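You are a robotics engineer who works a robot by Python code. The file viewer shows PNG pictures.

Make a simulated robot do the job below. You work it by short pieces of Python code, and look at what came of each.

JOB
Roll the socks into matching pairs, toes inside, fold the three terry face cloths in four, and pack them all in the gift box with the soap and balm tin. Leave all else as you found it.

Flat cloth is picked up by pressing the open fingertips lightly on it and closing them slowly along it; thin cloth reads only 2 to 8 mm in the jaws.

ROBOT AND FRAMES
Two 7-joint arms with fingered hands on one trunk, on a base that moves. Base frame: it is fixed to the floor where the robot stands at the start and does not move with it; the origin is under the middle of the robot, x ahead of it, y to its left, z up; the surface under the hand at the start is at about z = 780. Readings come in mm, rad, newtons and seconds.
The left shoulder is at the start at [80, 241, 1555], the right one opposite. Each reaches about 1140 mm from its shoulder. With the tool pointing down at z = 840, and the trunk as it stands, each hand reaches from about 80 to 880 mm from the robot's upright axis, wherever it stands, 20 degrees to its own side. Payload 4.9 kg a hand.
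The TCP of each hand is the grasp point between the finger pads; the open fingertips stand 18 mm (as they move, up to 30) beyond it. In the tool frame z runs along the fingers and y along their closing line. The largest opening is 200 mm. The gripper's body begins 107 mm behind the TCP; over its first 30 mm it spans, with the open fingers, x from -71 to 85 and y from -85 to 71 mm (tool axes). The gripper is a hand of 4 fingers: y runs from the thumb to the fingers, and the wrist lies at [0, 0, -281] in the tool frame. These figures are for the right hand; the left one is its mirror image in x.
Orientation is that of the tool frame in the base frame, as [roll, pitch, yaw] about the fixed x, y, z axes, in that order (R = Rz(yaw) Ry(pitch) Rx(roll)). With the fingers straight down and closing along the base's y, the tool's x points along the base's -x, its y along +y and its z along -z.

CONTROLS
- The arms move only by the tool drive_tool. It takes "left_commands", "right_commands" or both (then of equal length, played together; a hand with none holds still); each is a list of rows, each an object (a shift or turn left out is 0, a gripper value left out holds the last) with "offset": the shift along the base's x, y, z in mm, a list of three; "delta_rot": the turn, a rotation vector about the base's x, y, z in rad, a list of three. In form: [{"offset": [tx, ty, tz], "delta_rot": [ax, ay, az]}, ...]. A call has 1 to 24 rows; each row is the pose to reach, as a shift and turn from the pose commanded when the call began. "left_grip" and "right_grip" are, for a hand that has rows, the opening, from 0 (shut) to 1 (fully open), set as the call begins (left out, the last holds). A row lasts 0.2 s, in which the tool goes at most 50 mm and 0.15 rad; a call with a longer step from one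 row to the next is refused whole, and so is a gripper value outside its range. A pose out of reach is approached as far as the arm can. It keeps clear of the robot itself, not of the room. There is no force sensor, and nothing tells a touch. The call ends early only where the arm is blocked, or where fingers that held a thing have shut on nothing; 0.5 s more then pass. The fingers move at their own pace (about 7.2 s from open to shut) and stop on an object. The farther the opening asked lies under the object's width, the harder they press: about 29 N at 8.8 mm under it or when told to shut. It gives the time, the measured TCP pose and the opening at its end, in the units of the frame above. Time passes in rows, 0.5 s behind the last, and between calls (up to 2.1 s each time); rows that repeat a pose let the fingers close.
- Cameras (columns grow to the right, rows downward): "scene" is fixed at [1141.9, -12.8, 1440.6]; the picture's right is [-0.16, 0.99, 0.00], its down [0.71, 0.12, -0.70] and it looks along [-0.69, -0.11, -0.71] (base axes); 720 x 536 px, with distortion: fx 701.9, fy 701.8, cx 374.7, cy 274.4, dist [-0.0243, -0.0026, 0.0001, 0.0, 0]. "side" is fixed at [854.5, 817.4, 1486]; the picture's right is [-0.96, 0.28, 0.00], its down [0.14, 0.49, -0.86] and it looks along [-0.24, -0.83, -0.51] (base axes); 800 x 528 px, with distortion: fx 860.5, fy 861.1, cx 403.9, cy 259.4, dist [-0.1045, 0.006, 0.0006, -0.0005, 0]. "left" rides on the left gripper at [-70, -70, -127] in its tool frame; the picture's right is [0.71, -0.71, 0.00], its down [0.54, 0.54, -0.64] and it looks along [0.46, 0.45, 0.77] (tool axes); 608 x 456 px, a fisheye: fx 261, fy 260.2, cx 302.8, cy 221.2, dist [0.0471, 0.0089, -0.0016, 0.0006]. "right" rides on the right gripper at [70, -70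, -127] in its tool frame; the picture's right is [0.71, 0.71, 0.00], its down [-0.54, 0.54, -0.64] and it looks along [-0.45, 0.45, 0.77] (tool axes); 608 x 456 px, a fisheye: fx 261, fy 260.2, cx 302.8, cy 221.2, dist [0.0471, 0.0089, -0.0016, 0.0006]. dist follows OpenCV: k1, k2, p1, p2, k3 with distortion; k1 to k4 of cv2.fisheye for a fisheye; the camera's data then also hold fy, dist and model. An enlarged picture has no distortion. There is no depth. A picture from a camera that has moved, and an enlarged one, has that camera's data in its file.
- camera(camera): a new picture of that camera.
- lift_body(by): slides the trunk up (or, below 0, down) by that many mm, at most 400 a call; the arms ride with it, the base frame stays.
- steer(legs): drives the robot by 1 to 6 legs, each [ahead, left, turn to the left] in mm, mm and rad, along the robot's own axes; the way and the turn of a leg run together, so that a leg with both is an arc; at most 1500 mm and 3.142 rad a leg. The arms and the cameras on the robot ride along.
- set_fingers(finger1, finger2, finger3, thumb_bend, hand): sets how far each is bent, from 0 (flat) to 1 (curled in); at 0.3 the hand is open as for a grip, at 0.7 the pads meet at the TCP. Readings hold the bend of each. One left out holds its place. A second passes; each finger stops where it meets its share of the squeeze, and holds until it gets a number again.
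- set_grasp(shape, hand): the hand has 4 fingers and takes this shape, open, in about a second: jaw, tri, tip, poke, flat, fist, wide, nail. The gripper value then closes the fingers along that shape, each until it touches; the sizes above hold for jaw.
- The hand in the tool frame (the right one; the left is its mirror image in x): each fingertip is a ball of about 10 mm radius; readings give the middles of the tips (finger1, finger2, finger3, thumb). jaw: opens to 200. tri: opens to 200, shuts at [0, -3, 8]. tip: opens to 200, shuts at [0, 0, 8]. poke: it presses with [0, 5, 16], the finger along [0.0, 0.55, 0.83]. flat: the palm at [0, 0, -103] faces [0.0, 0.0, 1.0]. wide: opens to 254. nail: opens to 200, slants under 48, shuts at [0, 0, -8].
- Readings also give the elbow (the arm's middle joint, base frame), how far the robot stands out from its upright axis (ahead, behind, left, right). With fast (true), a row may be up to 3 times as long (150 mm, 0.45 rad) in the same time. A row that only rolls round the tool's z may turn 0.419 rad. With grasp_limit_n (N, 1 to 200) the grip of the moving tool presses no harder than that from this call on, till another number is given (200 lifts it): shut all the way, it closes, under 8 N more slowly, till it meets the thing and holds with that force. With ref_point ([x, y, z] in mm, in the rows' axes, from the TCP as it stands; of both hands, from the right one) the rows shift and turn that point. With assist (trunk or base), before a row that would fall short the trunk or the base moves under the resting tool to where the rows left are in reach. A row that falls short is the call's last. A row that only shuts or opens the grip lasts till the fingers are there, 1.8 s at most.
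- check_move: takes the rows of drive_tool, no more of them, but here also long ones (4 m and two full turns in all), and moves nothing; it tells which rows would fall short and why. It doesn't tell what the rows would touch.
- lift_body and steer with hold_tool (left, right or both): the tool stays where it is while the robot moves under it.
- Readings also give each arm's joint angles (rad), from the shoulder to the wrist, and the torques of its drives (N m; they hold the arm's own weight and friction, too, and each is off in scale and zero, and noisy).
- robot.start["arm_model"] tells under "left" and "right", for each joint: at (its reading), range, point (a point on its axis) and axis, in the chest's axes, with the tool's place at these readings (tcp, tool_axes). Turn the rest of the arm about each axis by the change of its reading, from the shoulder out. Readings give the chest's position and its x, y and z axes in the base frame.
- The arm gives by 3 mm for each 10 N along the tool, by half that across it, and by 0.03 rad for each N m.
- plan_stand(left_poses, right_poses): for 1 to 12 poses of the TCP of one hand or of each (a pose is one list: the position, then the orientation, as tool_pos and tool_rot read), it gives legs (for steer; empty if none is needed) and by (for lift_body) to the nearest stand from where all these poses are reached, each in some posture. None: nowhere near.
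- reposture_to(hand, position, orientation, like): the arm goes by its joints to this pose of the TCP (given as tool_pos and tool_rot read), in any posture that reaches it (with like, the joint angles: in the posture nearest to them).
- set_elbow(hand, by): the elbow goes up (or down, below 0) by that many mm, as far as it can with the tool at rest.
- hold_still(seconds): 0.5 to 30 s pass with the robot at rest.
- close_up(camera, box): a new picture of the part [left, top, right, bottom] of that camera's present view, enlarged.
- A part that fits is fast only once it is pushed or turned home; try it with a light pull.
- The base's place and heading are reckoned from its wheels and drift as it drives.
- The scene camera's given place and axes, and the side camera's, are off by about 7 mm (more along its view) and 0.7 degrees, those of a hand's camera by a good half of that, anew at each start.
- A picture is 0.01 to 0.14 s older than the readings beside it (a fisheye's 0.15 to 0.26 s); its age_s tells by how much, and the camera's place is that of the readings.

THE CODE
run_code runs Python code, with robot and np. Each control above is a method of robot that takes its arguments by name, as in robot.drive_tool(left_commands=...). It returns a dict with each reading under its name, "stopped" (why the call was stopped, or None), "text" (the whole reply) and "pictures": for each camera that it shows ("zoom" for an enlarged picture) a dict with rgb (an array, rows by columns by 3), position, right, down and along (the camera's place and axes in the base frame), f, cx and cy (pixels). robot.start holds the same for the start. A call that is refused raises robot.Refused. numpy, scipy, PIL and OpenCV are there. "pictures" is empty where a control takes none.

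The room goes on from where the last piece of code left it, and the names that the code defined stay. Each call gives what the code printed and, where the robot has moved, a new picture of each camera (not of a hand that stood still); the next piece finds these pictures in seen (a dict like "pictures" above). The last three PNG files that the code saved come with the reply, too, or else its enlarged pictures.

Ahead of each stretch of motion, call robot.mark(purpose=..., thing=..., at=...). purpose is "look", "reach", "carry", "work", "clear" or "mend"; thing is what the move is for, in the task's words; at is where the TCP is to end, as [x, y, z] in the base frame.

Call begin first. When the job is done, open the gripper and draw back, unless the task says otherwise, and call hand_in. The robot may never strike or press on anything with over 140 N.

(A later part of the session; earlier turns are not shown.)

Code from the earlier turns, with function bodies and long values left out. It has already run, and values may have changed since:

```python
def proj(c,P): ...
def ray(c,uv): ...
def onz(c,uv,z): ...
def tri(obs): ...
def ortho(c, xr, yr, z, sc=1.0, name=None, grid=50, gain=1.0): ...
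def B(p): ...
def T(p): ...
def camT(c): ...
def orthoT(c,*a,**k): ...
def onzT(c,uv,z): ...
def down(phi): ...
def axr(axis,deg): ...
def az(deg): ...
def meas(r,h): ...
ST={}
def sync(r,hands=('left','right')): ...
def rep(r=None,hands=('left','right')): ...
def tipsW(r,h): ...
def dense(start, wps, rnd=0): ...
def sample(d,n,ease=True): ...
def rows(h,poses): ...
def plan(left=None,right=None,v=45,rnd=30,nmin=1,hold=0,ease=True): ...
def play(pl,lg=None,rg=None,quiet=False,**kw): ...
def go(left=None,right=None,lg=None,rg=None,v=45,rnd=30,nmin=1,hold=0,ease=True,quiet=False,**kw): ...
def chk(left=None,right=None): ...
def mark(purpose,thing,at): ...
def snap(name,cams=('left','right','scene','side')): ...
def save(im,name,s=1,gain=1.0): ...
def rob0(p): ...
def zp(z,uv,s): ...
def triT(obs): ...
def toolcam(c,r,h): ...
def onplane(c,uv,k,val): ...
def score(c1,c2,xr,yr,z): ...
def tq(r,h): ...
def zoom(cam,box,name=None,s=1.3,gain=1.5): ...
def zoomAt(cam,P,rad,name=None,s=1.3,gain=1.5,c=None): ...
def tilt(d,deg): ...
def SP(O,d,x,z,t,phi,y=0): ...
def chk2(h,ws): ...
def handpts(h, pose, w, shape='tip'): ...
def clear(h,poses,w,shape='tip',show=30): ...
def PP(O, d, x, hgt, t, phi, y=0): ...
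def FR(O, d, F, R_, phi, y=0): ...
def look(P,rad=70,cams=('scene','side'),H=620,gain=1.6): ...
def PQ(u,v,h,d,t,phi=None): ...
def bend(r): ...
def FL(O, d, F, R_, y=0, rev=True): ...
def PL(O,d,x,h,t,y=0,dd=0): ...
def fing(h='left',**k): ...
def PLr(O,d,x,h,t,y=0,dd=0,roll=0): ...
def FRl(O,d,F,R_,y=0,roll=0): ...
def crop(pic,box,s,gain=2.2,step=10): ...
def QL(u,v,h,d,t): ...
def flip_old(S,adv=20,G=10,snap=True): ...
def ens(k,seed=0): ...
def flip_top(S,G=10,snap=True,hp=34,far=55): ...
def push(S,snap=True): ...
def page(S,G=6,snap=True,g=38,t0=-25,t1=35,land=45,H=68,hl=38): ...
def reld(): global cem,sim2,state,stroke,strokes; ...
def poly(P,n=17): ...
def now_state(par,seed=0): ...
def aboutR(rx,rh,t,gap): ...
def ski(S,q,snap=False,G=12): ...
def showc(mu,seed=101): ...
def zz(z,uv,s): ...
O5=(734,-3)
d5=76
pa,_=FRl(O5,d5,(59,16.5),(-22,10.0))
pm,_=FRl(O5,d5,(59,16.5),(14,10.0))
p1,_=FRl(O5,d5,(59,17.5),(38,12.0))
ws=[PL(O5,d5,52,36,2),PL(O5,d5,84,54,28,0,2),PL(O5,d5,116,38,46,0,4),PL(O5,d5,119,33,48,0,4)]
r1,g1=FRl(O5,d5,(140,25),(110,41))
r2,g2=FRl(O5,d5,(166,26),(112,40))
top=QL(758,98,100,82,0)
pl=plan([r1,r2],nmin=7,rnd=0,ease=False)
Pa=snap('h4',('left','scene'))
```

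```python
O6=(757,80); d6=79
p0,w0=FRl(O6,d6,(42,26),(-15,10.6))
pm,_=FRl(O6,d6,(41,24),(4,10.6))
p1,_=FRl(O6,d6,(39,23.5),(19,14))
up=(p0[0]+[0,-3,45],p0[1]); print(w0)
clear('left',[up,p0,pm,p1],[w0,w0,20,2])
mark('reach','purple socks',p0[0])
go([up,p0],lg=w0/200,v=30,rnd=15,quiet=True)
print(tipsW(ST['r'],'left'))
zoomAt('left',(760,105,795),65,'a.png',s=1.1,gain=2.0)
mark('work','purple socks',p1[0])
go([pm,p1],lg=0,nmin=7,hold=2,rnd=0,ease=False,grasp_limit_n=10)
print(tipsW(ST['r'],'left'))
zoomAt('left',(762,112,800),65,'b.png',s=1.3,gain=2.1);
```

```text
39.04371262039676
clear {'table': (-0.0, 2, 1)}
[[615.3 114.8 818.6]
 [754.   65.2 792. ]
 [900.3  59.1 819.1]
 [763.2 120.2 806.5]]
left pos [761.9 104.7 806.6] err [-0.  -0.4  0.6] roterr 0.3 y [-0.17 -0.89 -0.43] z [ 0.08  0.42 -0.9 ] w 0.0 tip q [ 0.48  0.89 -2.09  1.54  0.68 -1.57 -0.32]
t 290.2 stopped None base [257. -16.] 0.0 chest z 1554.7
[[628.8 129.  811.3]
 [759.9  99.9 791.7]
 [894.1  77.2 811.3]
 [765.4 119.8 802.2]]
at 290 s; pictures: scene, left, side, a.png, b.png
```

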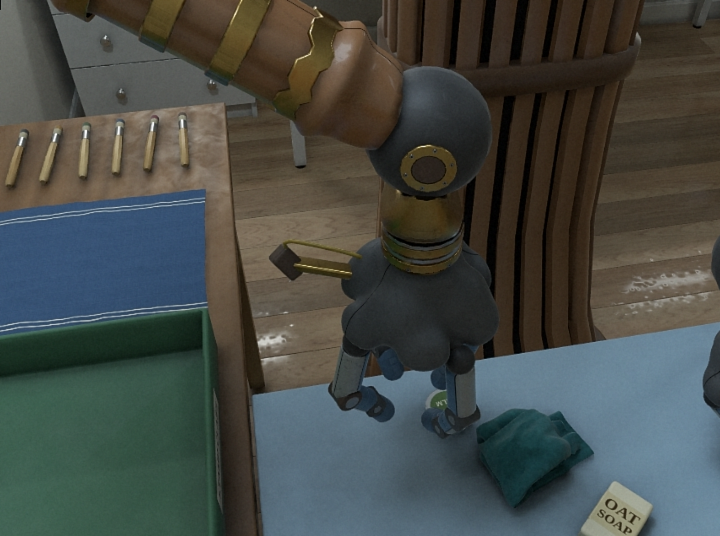

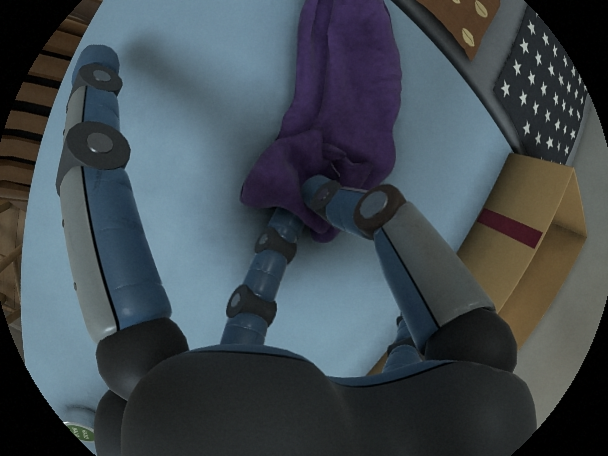

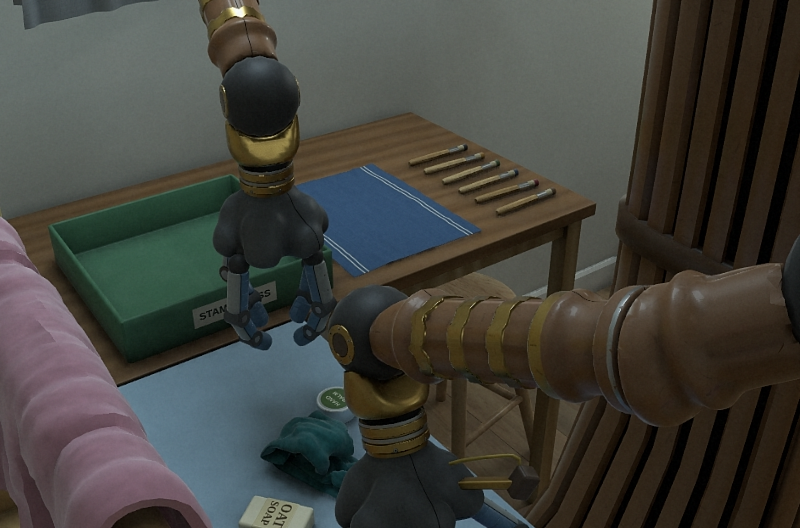

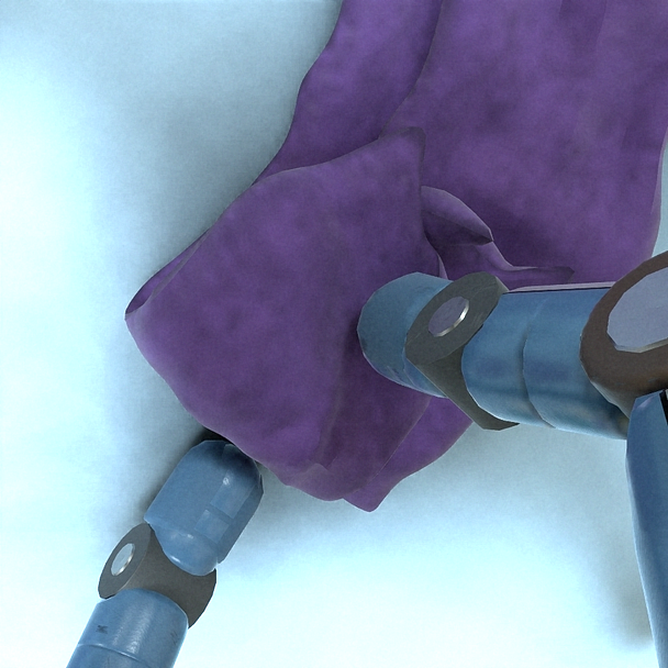

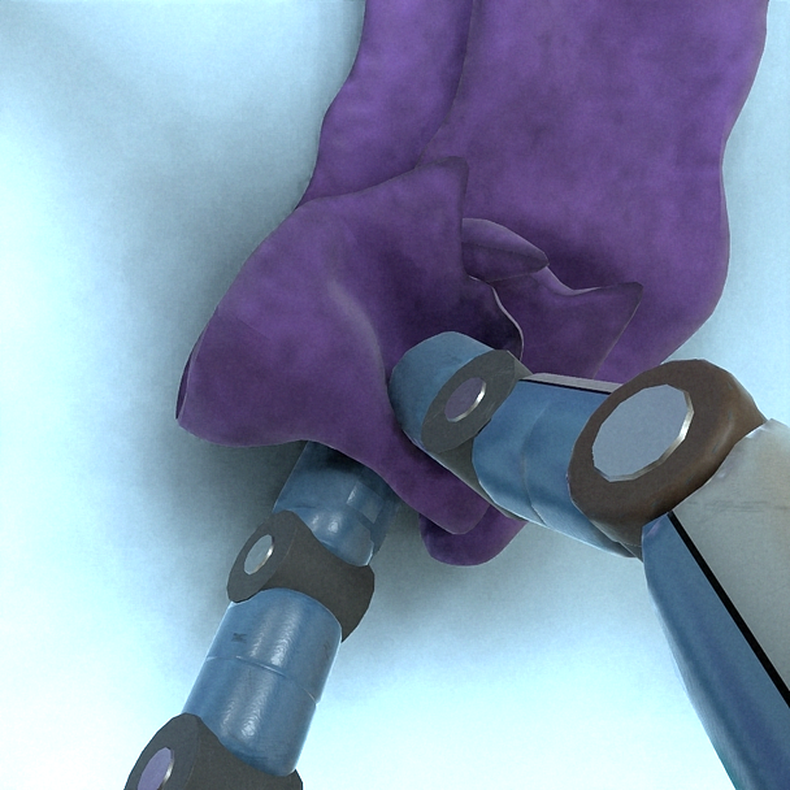

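```python
ws=[QL(759,92,34,80,-18),QL(753,55,58,82,8),QL(753,56,68,85,28)]
clear('left',ws,0); chk2('left',ws)
mark('work','purple socks',ws[-1][0])
go(ws,v=35,rnd=15)
Pa=snap('h5',('left','scene'))
print(tipsW(ST['r'],'left'))
zoomAt('left',(755,70,815),75,'a.png',s=1.3,gain=2.1)
orthoT(Pa['left'],(660,860),(10,290),788,3.0,'b.png',grid=20,gain=1.8)
zoom('scene',(660,370,720,480),'c.png',s=1.1,gain=1.9);
```

```text
clear {'table': (20.4, 0, 1)}
left ['every row is in reach']
left pos [753.   59.8 856.1] err [-0.3  0.   1. ] roterr 0.5 y [-0.07 -0.88  0.47] z [-0.03 -0.47 -0.88] w 0.0 tip q [ 1.09  0.87 -2.12  1.74  1.13 -0.91 -0.85]
t 292.7 stopped None base [257. -16.] 0.0 chest z 1555.4
[[636.7  66.4 848.8]
 [751.7  43.4 850.2]
 [868.2  47.1 851.4]
 [753.3  64.4 841.9]]
at 293 s; pictures: scene, left, side, a.png, b.png, c.png
```

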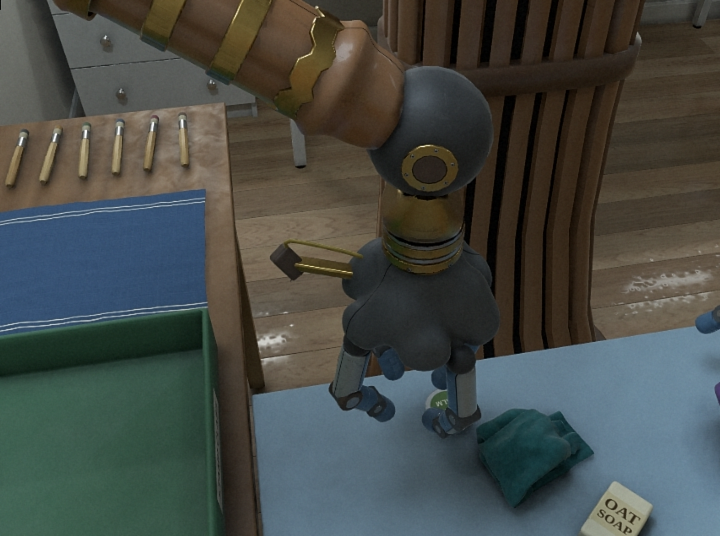

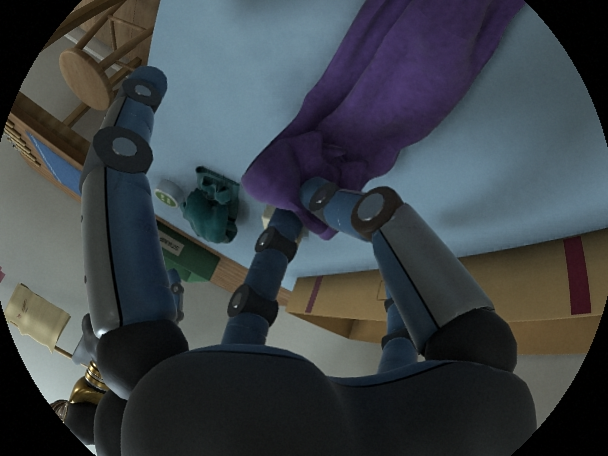

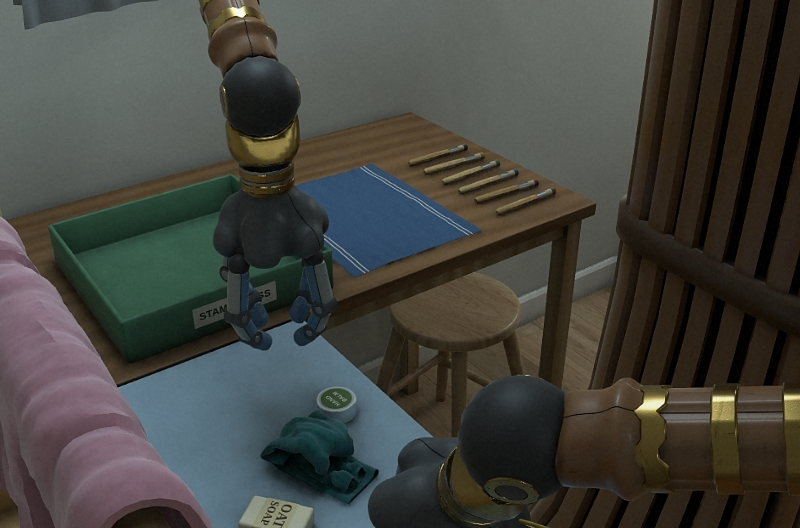

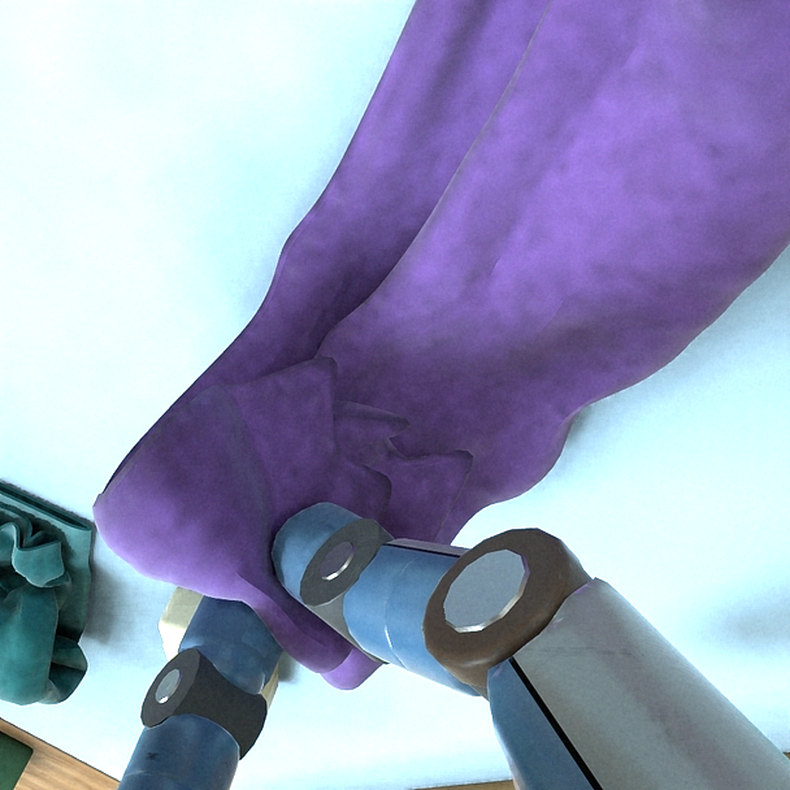

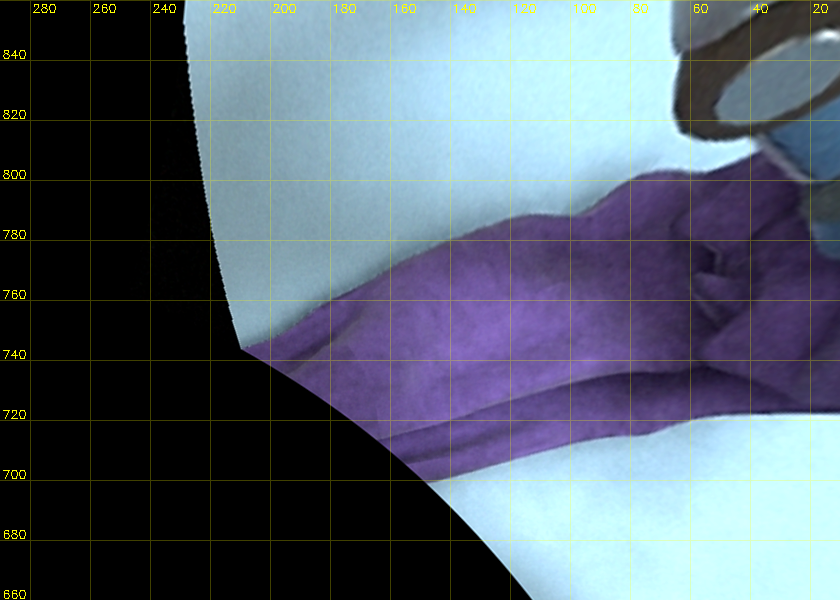

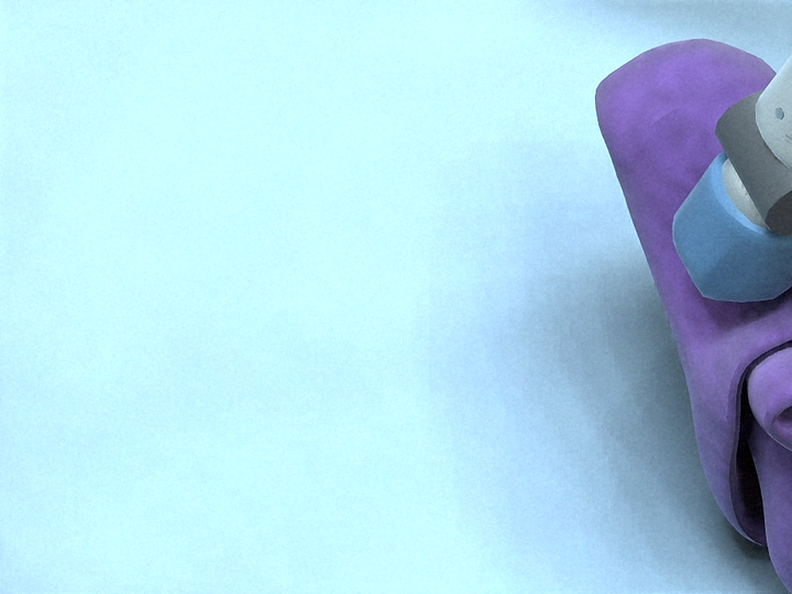

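```python
ws=[QL(752,78,67,91,44),QL(750,94,54,97,50)]
clear('left',ws,0); chk2('left',ws)
mark('work','purple socks',ws[-1][0])
go(ws,v=28,rnd=12)
Pb=snap('h6',('left',))
print(tipsW(ST['r'],'left'))
zoomAt('left',(752,85,810),65,'a.png',s=1.4,gain=2.8);
```

```text
clear {}
left ['every row is in reach']
left pos [749.2 100.  839.6] err [-0.  -0.   0.5] roterr 0.3 y [ 0.08 -0.64  0.77] z [ 0.1  -0.76 -0.64] w 0.0 tip q [ 1.44  0.75 -2.19  1.58  1.62 -0.75 -1.44]
t 295.3 stopped None base [256. -16.] 0.0 chest z 1554.7
[[634.2  80.7 834.1]
 [751.3  82.7 840.3]
 [864.8 109.2 836.2]
 [749.9  98.4 826.6]]
at 295 s; pictures: scene, left, side, a.png
```

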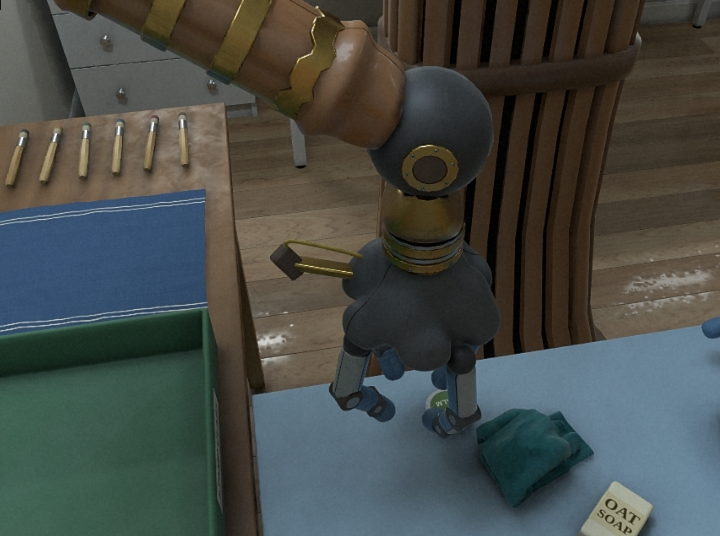

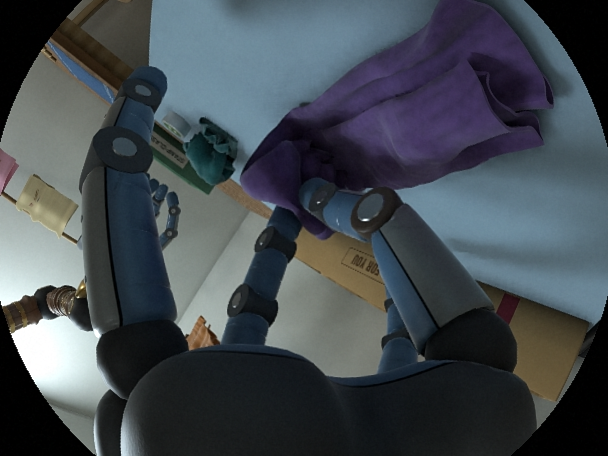

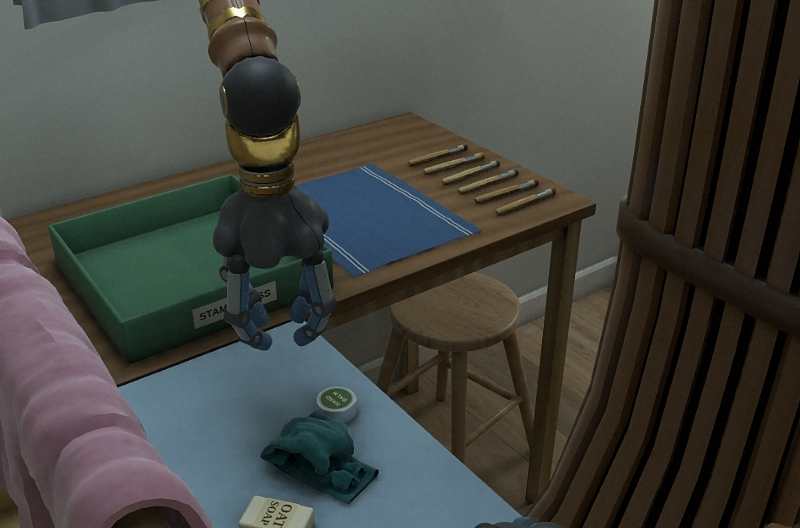

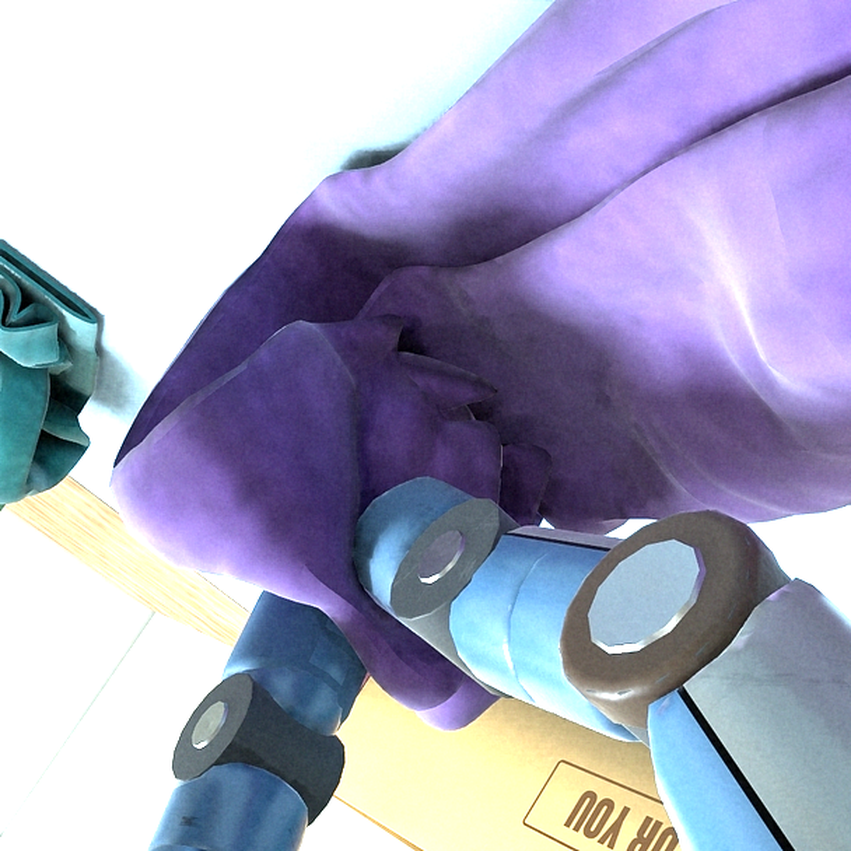

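```python
ws=[QL(747,110,47,101,50),QL(745,120,37,104,50)]
clear('left',ws,0)
mark('work','purple socks',ws[-1][0])
go(ws,v=14,rnd=6)
Pb=snap('h7',('left',))
print(tipsW(ST['r'],'left'))
print([onzT(Pb['left'],uv,788) for uv in [(300,120)]])
zoomAt('left',(747,105,805),60,'a.png',s=1.4,gain=2.8);
```

```text
clear {'table': (14.4, 1, 3)}
left pos [743.5 126.2 822.5] err [-0.   0.3  0.4] roterr 0.3 y [ 0.15 -0.62  0.77] z [ 0.19 -0.74 -0.64] w 0.0 tip q [ 1.56  0.75 -2.26  1.58  1.61 -0.68 -1.42]
t 296.3 stopped None base [257. -16.] 0.0 chest z 1554.7
[[631.8  92.8 817. ]
 [747.7 109.3 823.2]
 [857.  149.6 819.1]
 [744.3 124.7 809.5]]
[array([701.1, 135.5, 788. ])]
at 296 s; pictures: scene, left, side, a.png
```

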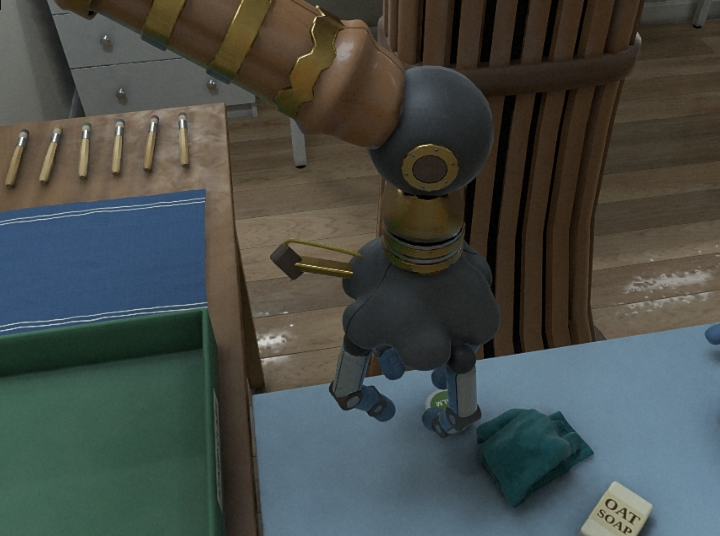

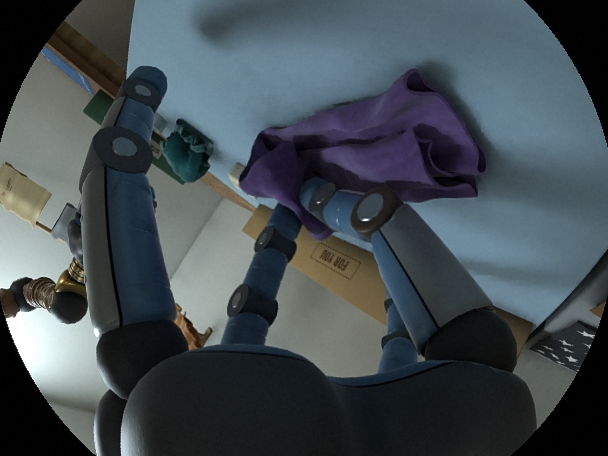

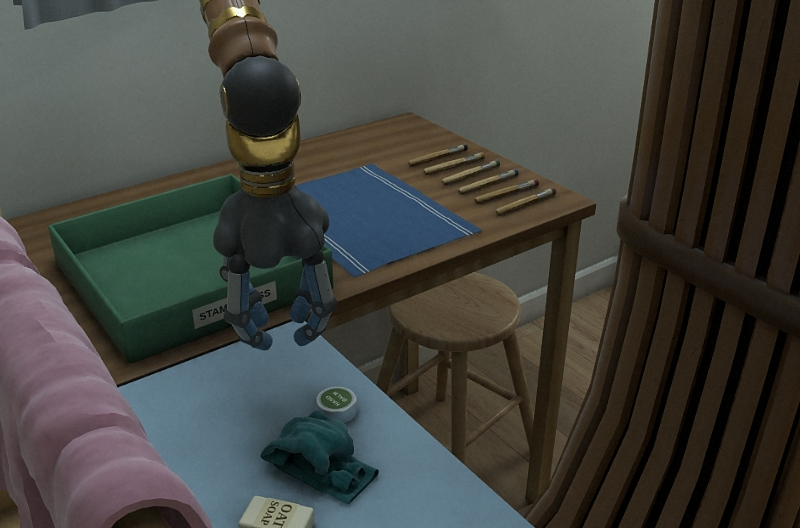

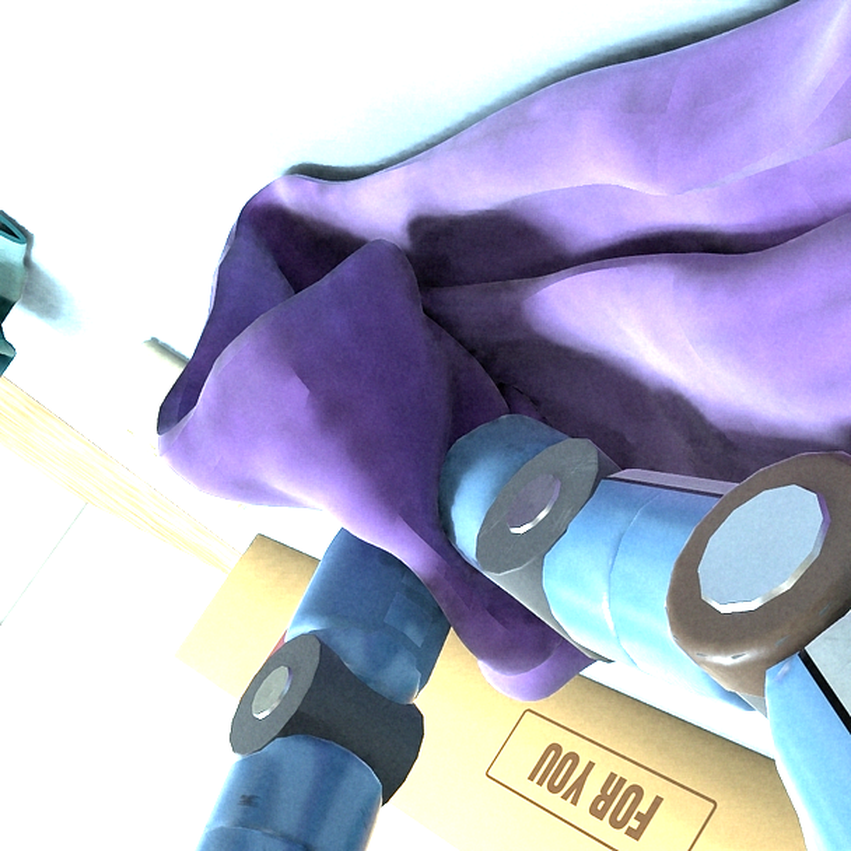

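```python
print([onzT(Pb['left'],uv,790) for uv in [(412,70),(485,170),(475,195),(405,131)]])
O7=(745,120); d7=104
r1,g1=FRl(O7,d7,(22,27),(-8,39)); r2,g2=FRl(O7,d7,(50,27),(-5,37)); print(g1,g2)
top=QL(746,108,104,104,0)
mark('clear','purple socks',top[0])
pl=plan([r1,r2],nmin=7,rnd=0,ease=False); pl['left']=[ST['left']]+pl['left']
play(pl,lg=g2/200,quiet=True)
go([(r2[0]+[0,1,40],r2[1]),top],lg=46/200,v=32,rnd=15)
Pa=snap('h8',('left','scene'))
orthoT(Pa['left'],(660,840),(10,260),800,3.8,'b.png',grid=20,gain=1.8)
zoomAt('left',(745,115,800),85,'a.png',s=1.3,gain=1.9);
```

```text
[array([679.5, 209.2, 790. ]), array([720.1, 224.5, 790. ]), array([737.7, 219. , 790. ]), array([704.9, 196.7, 790. ])]
12.31098884280702 35.90169943749474
left pos [746.2 107.7 892.7] err [ 0.2 -0.3  0.7] roterr 0.4 y [ 0.24 -0.97  0.01] z [-0.   -0.01 -1.  ] w 45.9 tip q [ 0.98  0.84 -2.02  1.9   0.74 -1.47 -0.18]
t 301.8 stopped None base [257. -16.] 0.0 chest z 1554.9
at 302 s; pictures: scene, left, side, b.png, a.png
```

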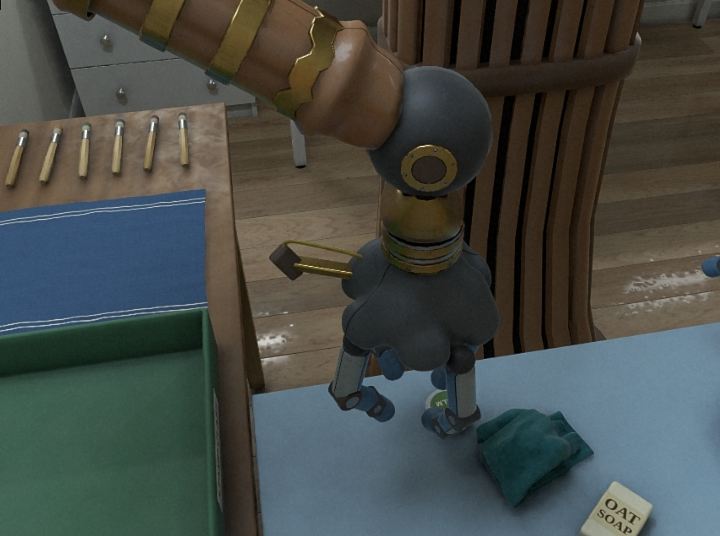

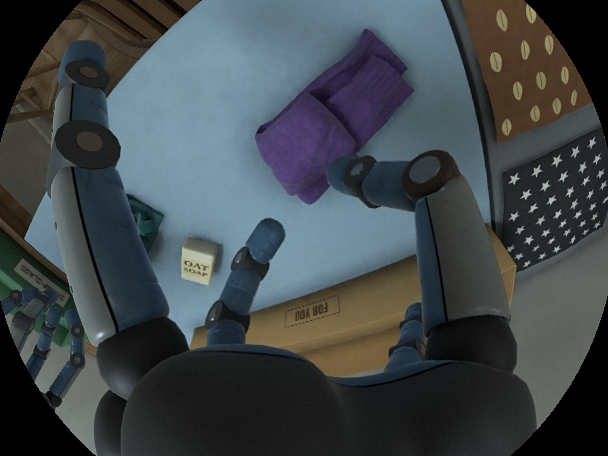

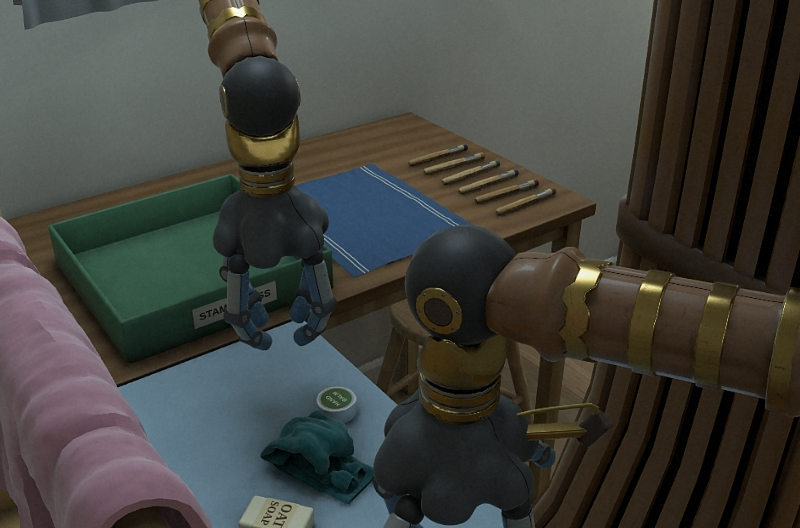

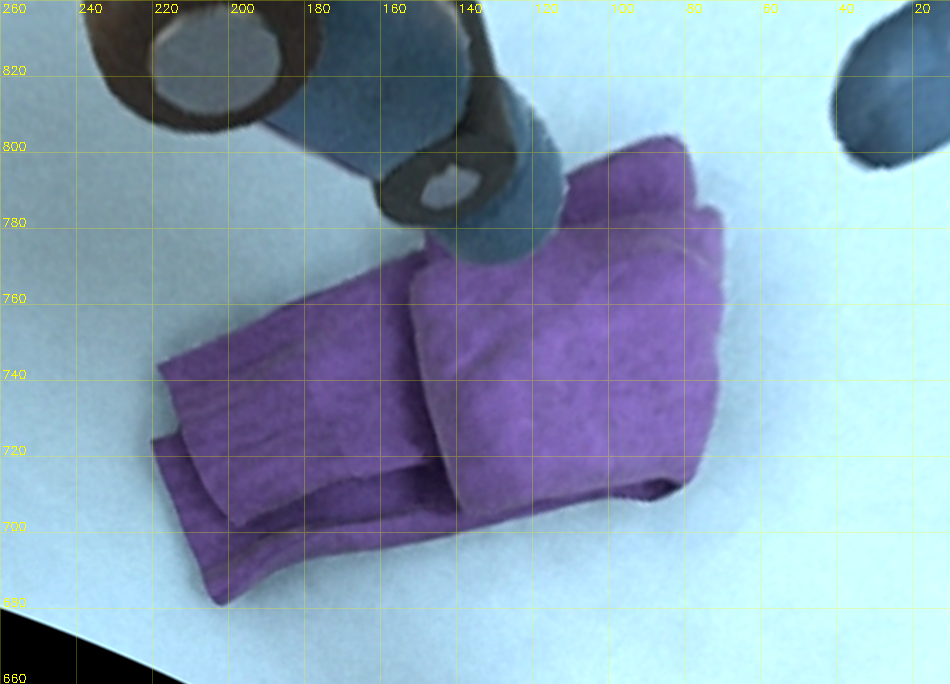

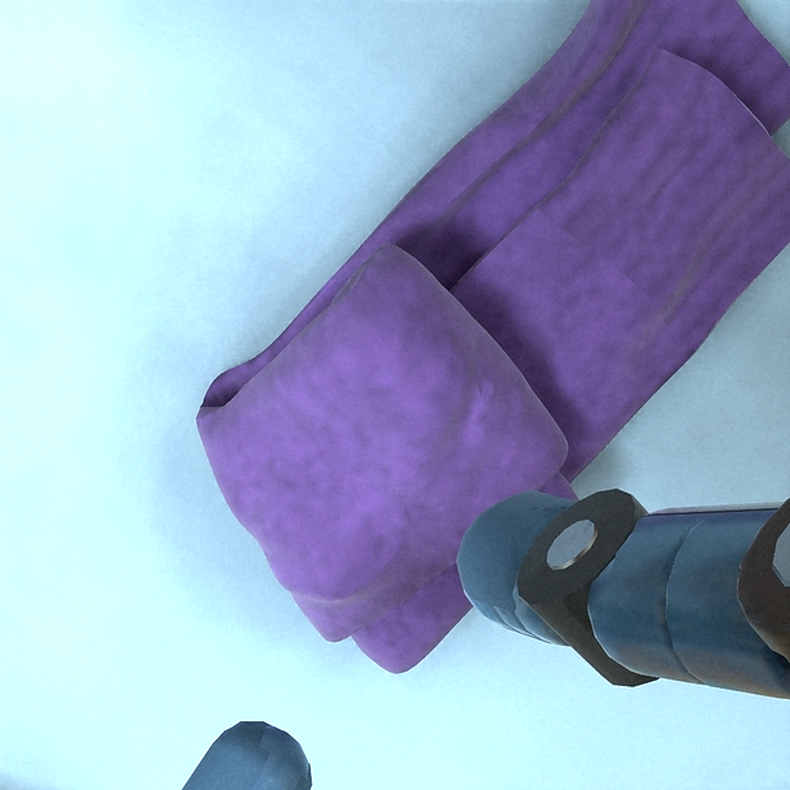

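```python
O8=(753,72); d8=95
p0,w0=FRl(O8,d8,(47,31),(-15,10.6))
pm,_=FRl(O8,d8,(46,29),(5,10.6))
p1,_=FRl(O8,d8,(43,28),(22,15.5))
up=(p0[0]+[0,-4,48],p0[1]); print(w0)
clear('left',[up,p0,pm,p1],[w0,w0,24,4])
mark('reach','purple socks',p0[0])
go([up,p0],lg=w0/200,v=30,rnd=15,quiet=True)
print(tipsW(ST['r'],'left'))
zoomAt('left',(750,105,800),65,'a.png',s=1.1,gain=2.0)
mark('work','purple socks',p1[0])
go([pm,p1],lg=0,nmin=8,hold=2,rnd=0,ease=False,grasp_limit_n=10)
print(tipsW(ST['r'],'left'))
zoomAt('left',(750,112,805),65,'b.png',s=1.3,gain=2.1);
```

```text
45.269901179640215
clear {'table': (0.1, 1, 1)}
[[605.5  69.  821.8]
 [754.1  57.5 791.3]
 [897.4  94.3 822.3]
 [747.6 118.8 811.5]]
left pos [750.6 100.3 809.7] err [0.1 0.  1.1] roterr 0.2 y [ 0.08 -0.86 -0.51] z [-0.05  0.51 -0.86] w 0.0 tip q [ 0.42  0.78 -1.93  1.41  0.68 -1.73 -0.17]
t 306.8 stopped None base [257. -16.] 0.0 chest z 1554.9
[[618.1  87.6 812.2]
 [752.4  95.7 796.2]
 [884.  110.5 812.9]
 [749.4 115.8 807.2]]
at 307 s; pictures: scene, left, side, a.png, b.png
```

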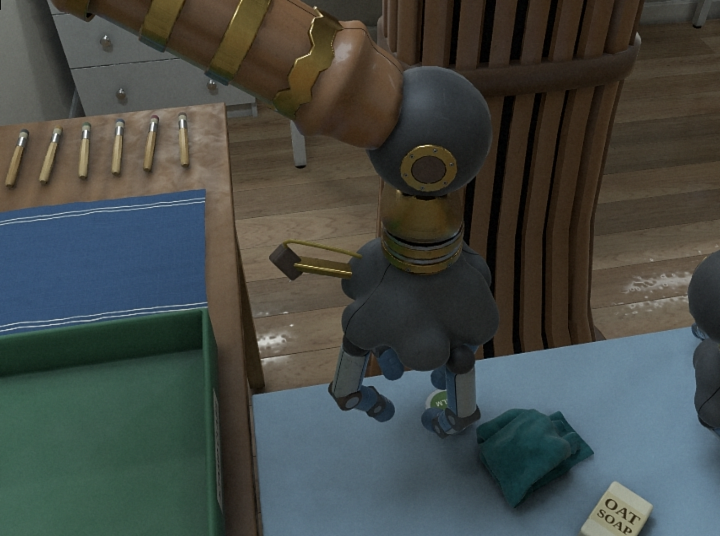

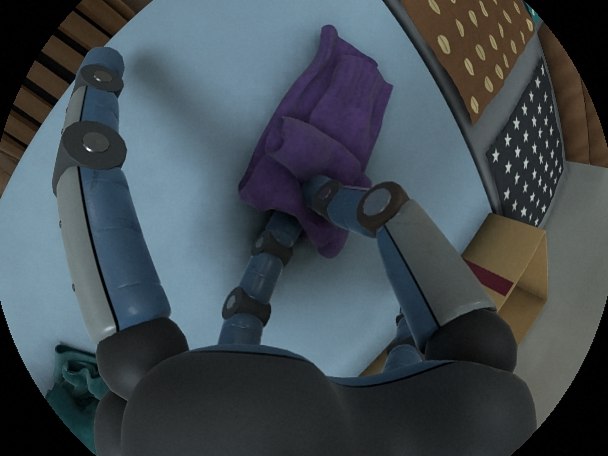

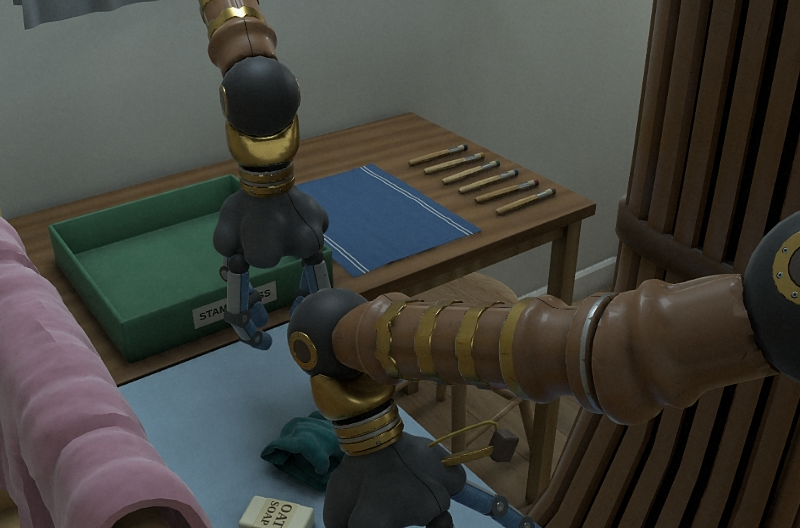

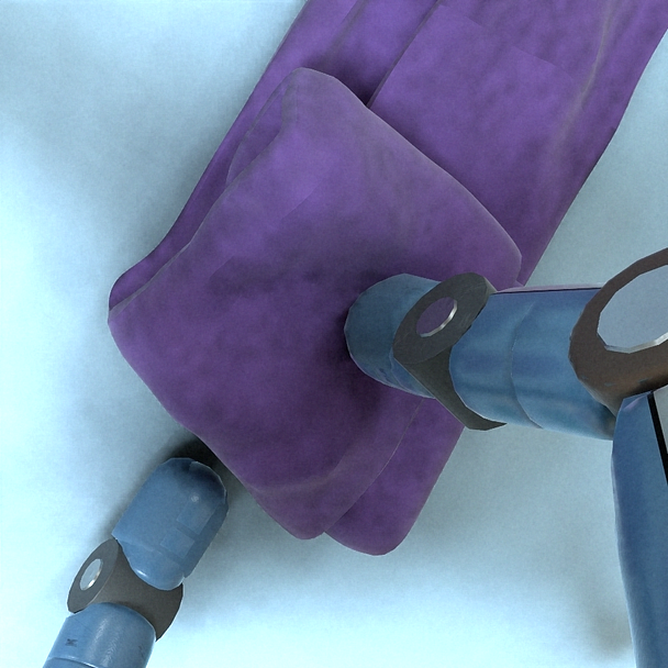

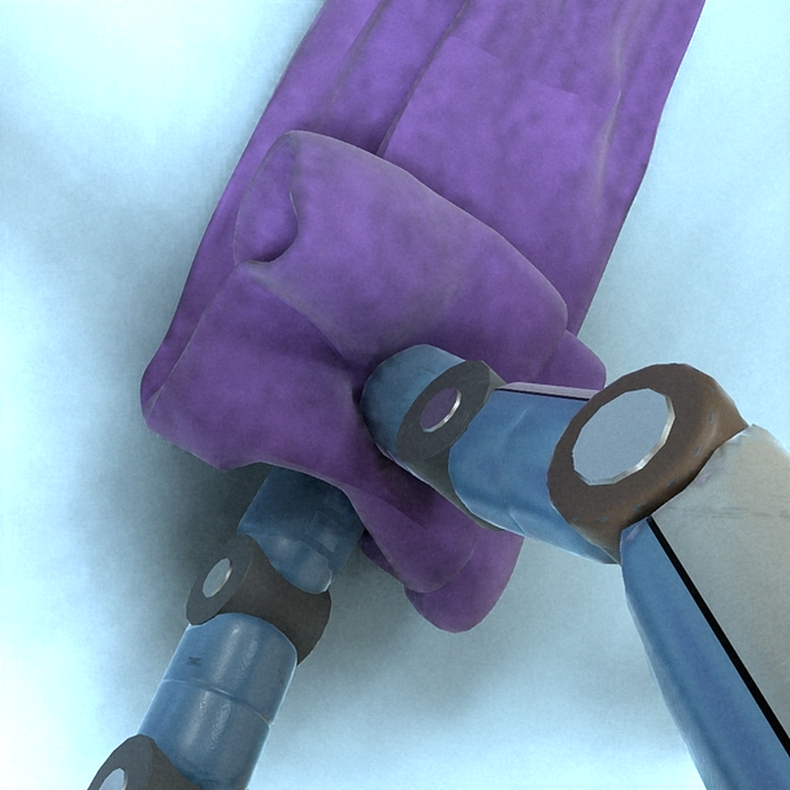

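```python
ws=[QL(750,108,40,96,-20),QL(746,124,68,100,18),QL(741,144,70,104,44),QL(737,157,62,106,50)]
clear('left',ws,2); chk2('left',ws+[QL(731,177,46,107,50)])
mark('work','purple socks',ws[-1][0])
go(ws,v=35,rnd=15)
Pb=snap('h9',('left',))
print(tipsW(ST['r'],'left'))
zoomAt('left',(738,152,815),70,'a.png',s=1.4,gain=2.5);
```

```text
clear {'table': (25.7, 0, 1)}
left ['every row is in reach']
left pos [734.7 162.9 848. ] err [-0.6 -0.   0.9] roterr 0.2 y [ 0.17 -0.62  0.77] z [ 0.21 -0.74 -0.64] w 0.0 tip q [ 1.62  0.83 -2.29  1.66  1.65 -0.66 -1.41]
t 311.0 stopped None base [256. -16.] 0.0 chest z 1555.2
[[624.5 125.7 842.7]
 [739.9 145.8 851.4]
 [848.3 191.  844.8]
 [734.8 161.8 834.7]]
at 311 s; pictures: scene, left, side, a.png
```

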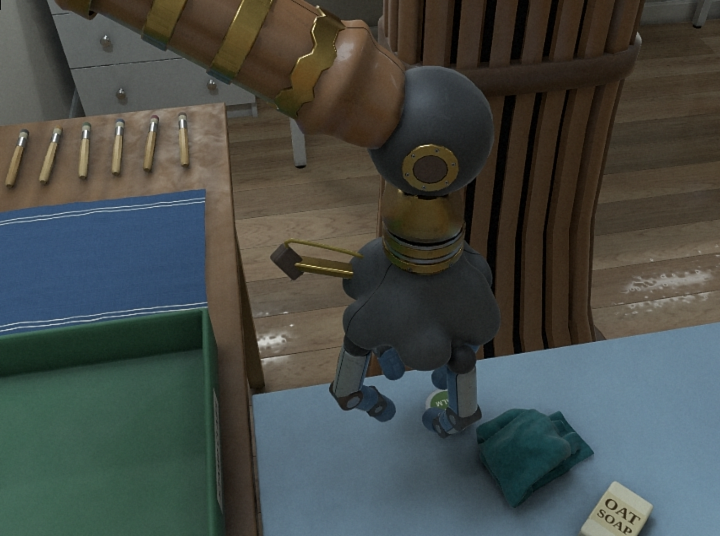

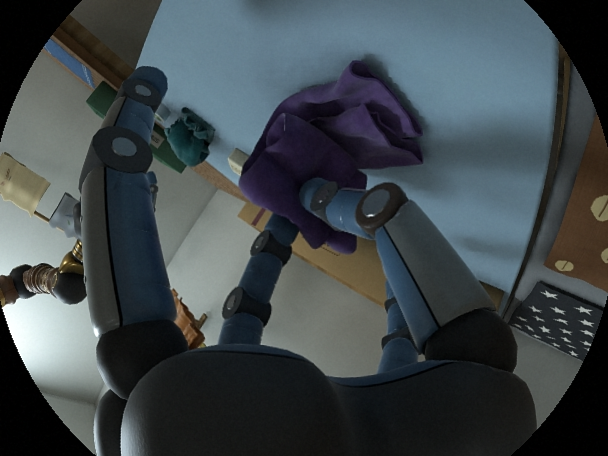

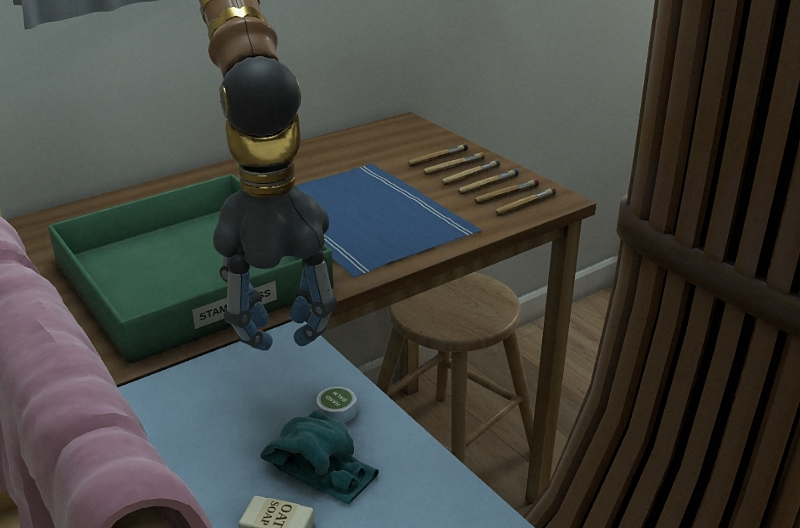

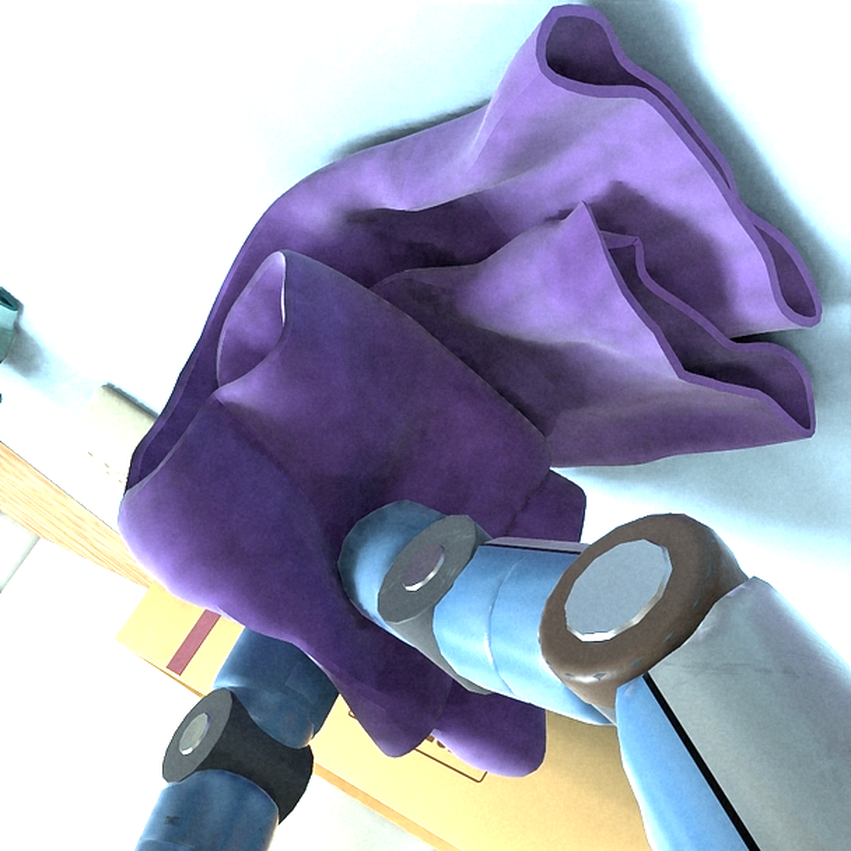

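```python
print([onzT(Pb['left'],uv,788) for uv in [(355,62),(420,133),(421,162)]])
ws=[QL(734,169,54,107,50),QL(731,179,44,107,50)]
mark('work','purple socks',ws[-1][0])
go(ws,v=12,rnd=5)
Pb=snap('h10',('left',))
print(tipsW(ST['r'],'left'))
zoomAt('left',(733,170,805),70,'a.png',s=1.4,gain=2.5);
```

```text
[array([678.9, 200.4, 788. ]), array([723.9, 218.4, 788. ]), array([748.9, 212. , 788. ])]
left pos [728.5 185.  829.4] err [-0.7  0.1  0.3] roterr 0.2 y [ 0.19 -0.61  0.77] z [ 0.23 -0.73 -0.64] w 0.0 tip q [ 1.66  0.82 -2.3   1.61  1.69 -0.68 -1.49]
t 312.1 stopped None base [257. -16.] 0.0 chest z 1555.2
[[619.1 145.5 824.2]
 [734.  168.  832.8]
 [841.5 215.5 826. ]
 [728.6 184.  816.1]]
at 312 s; pictures: scene, left, side, a.png
```

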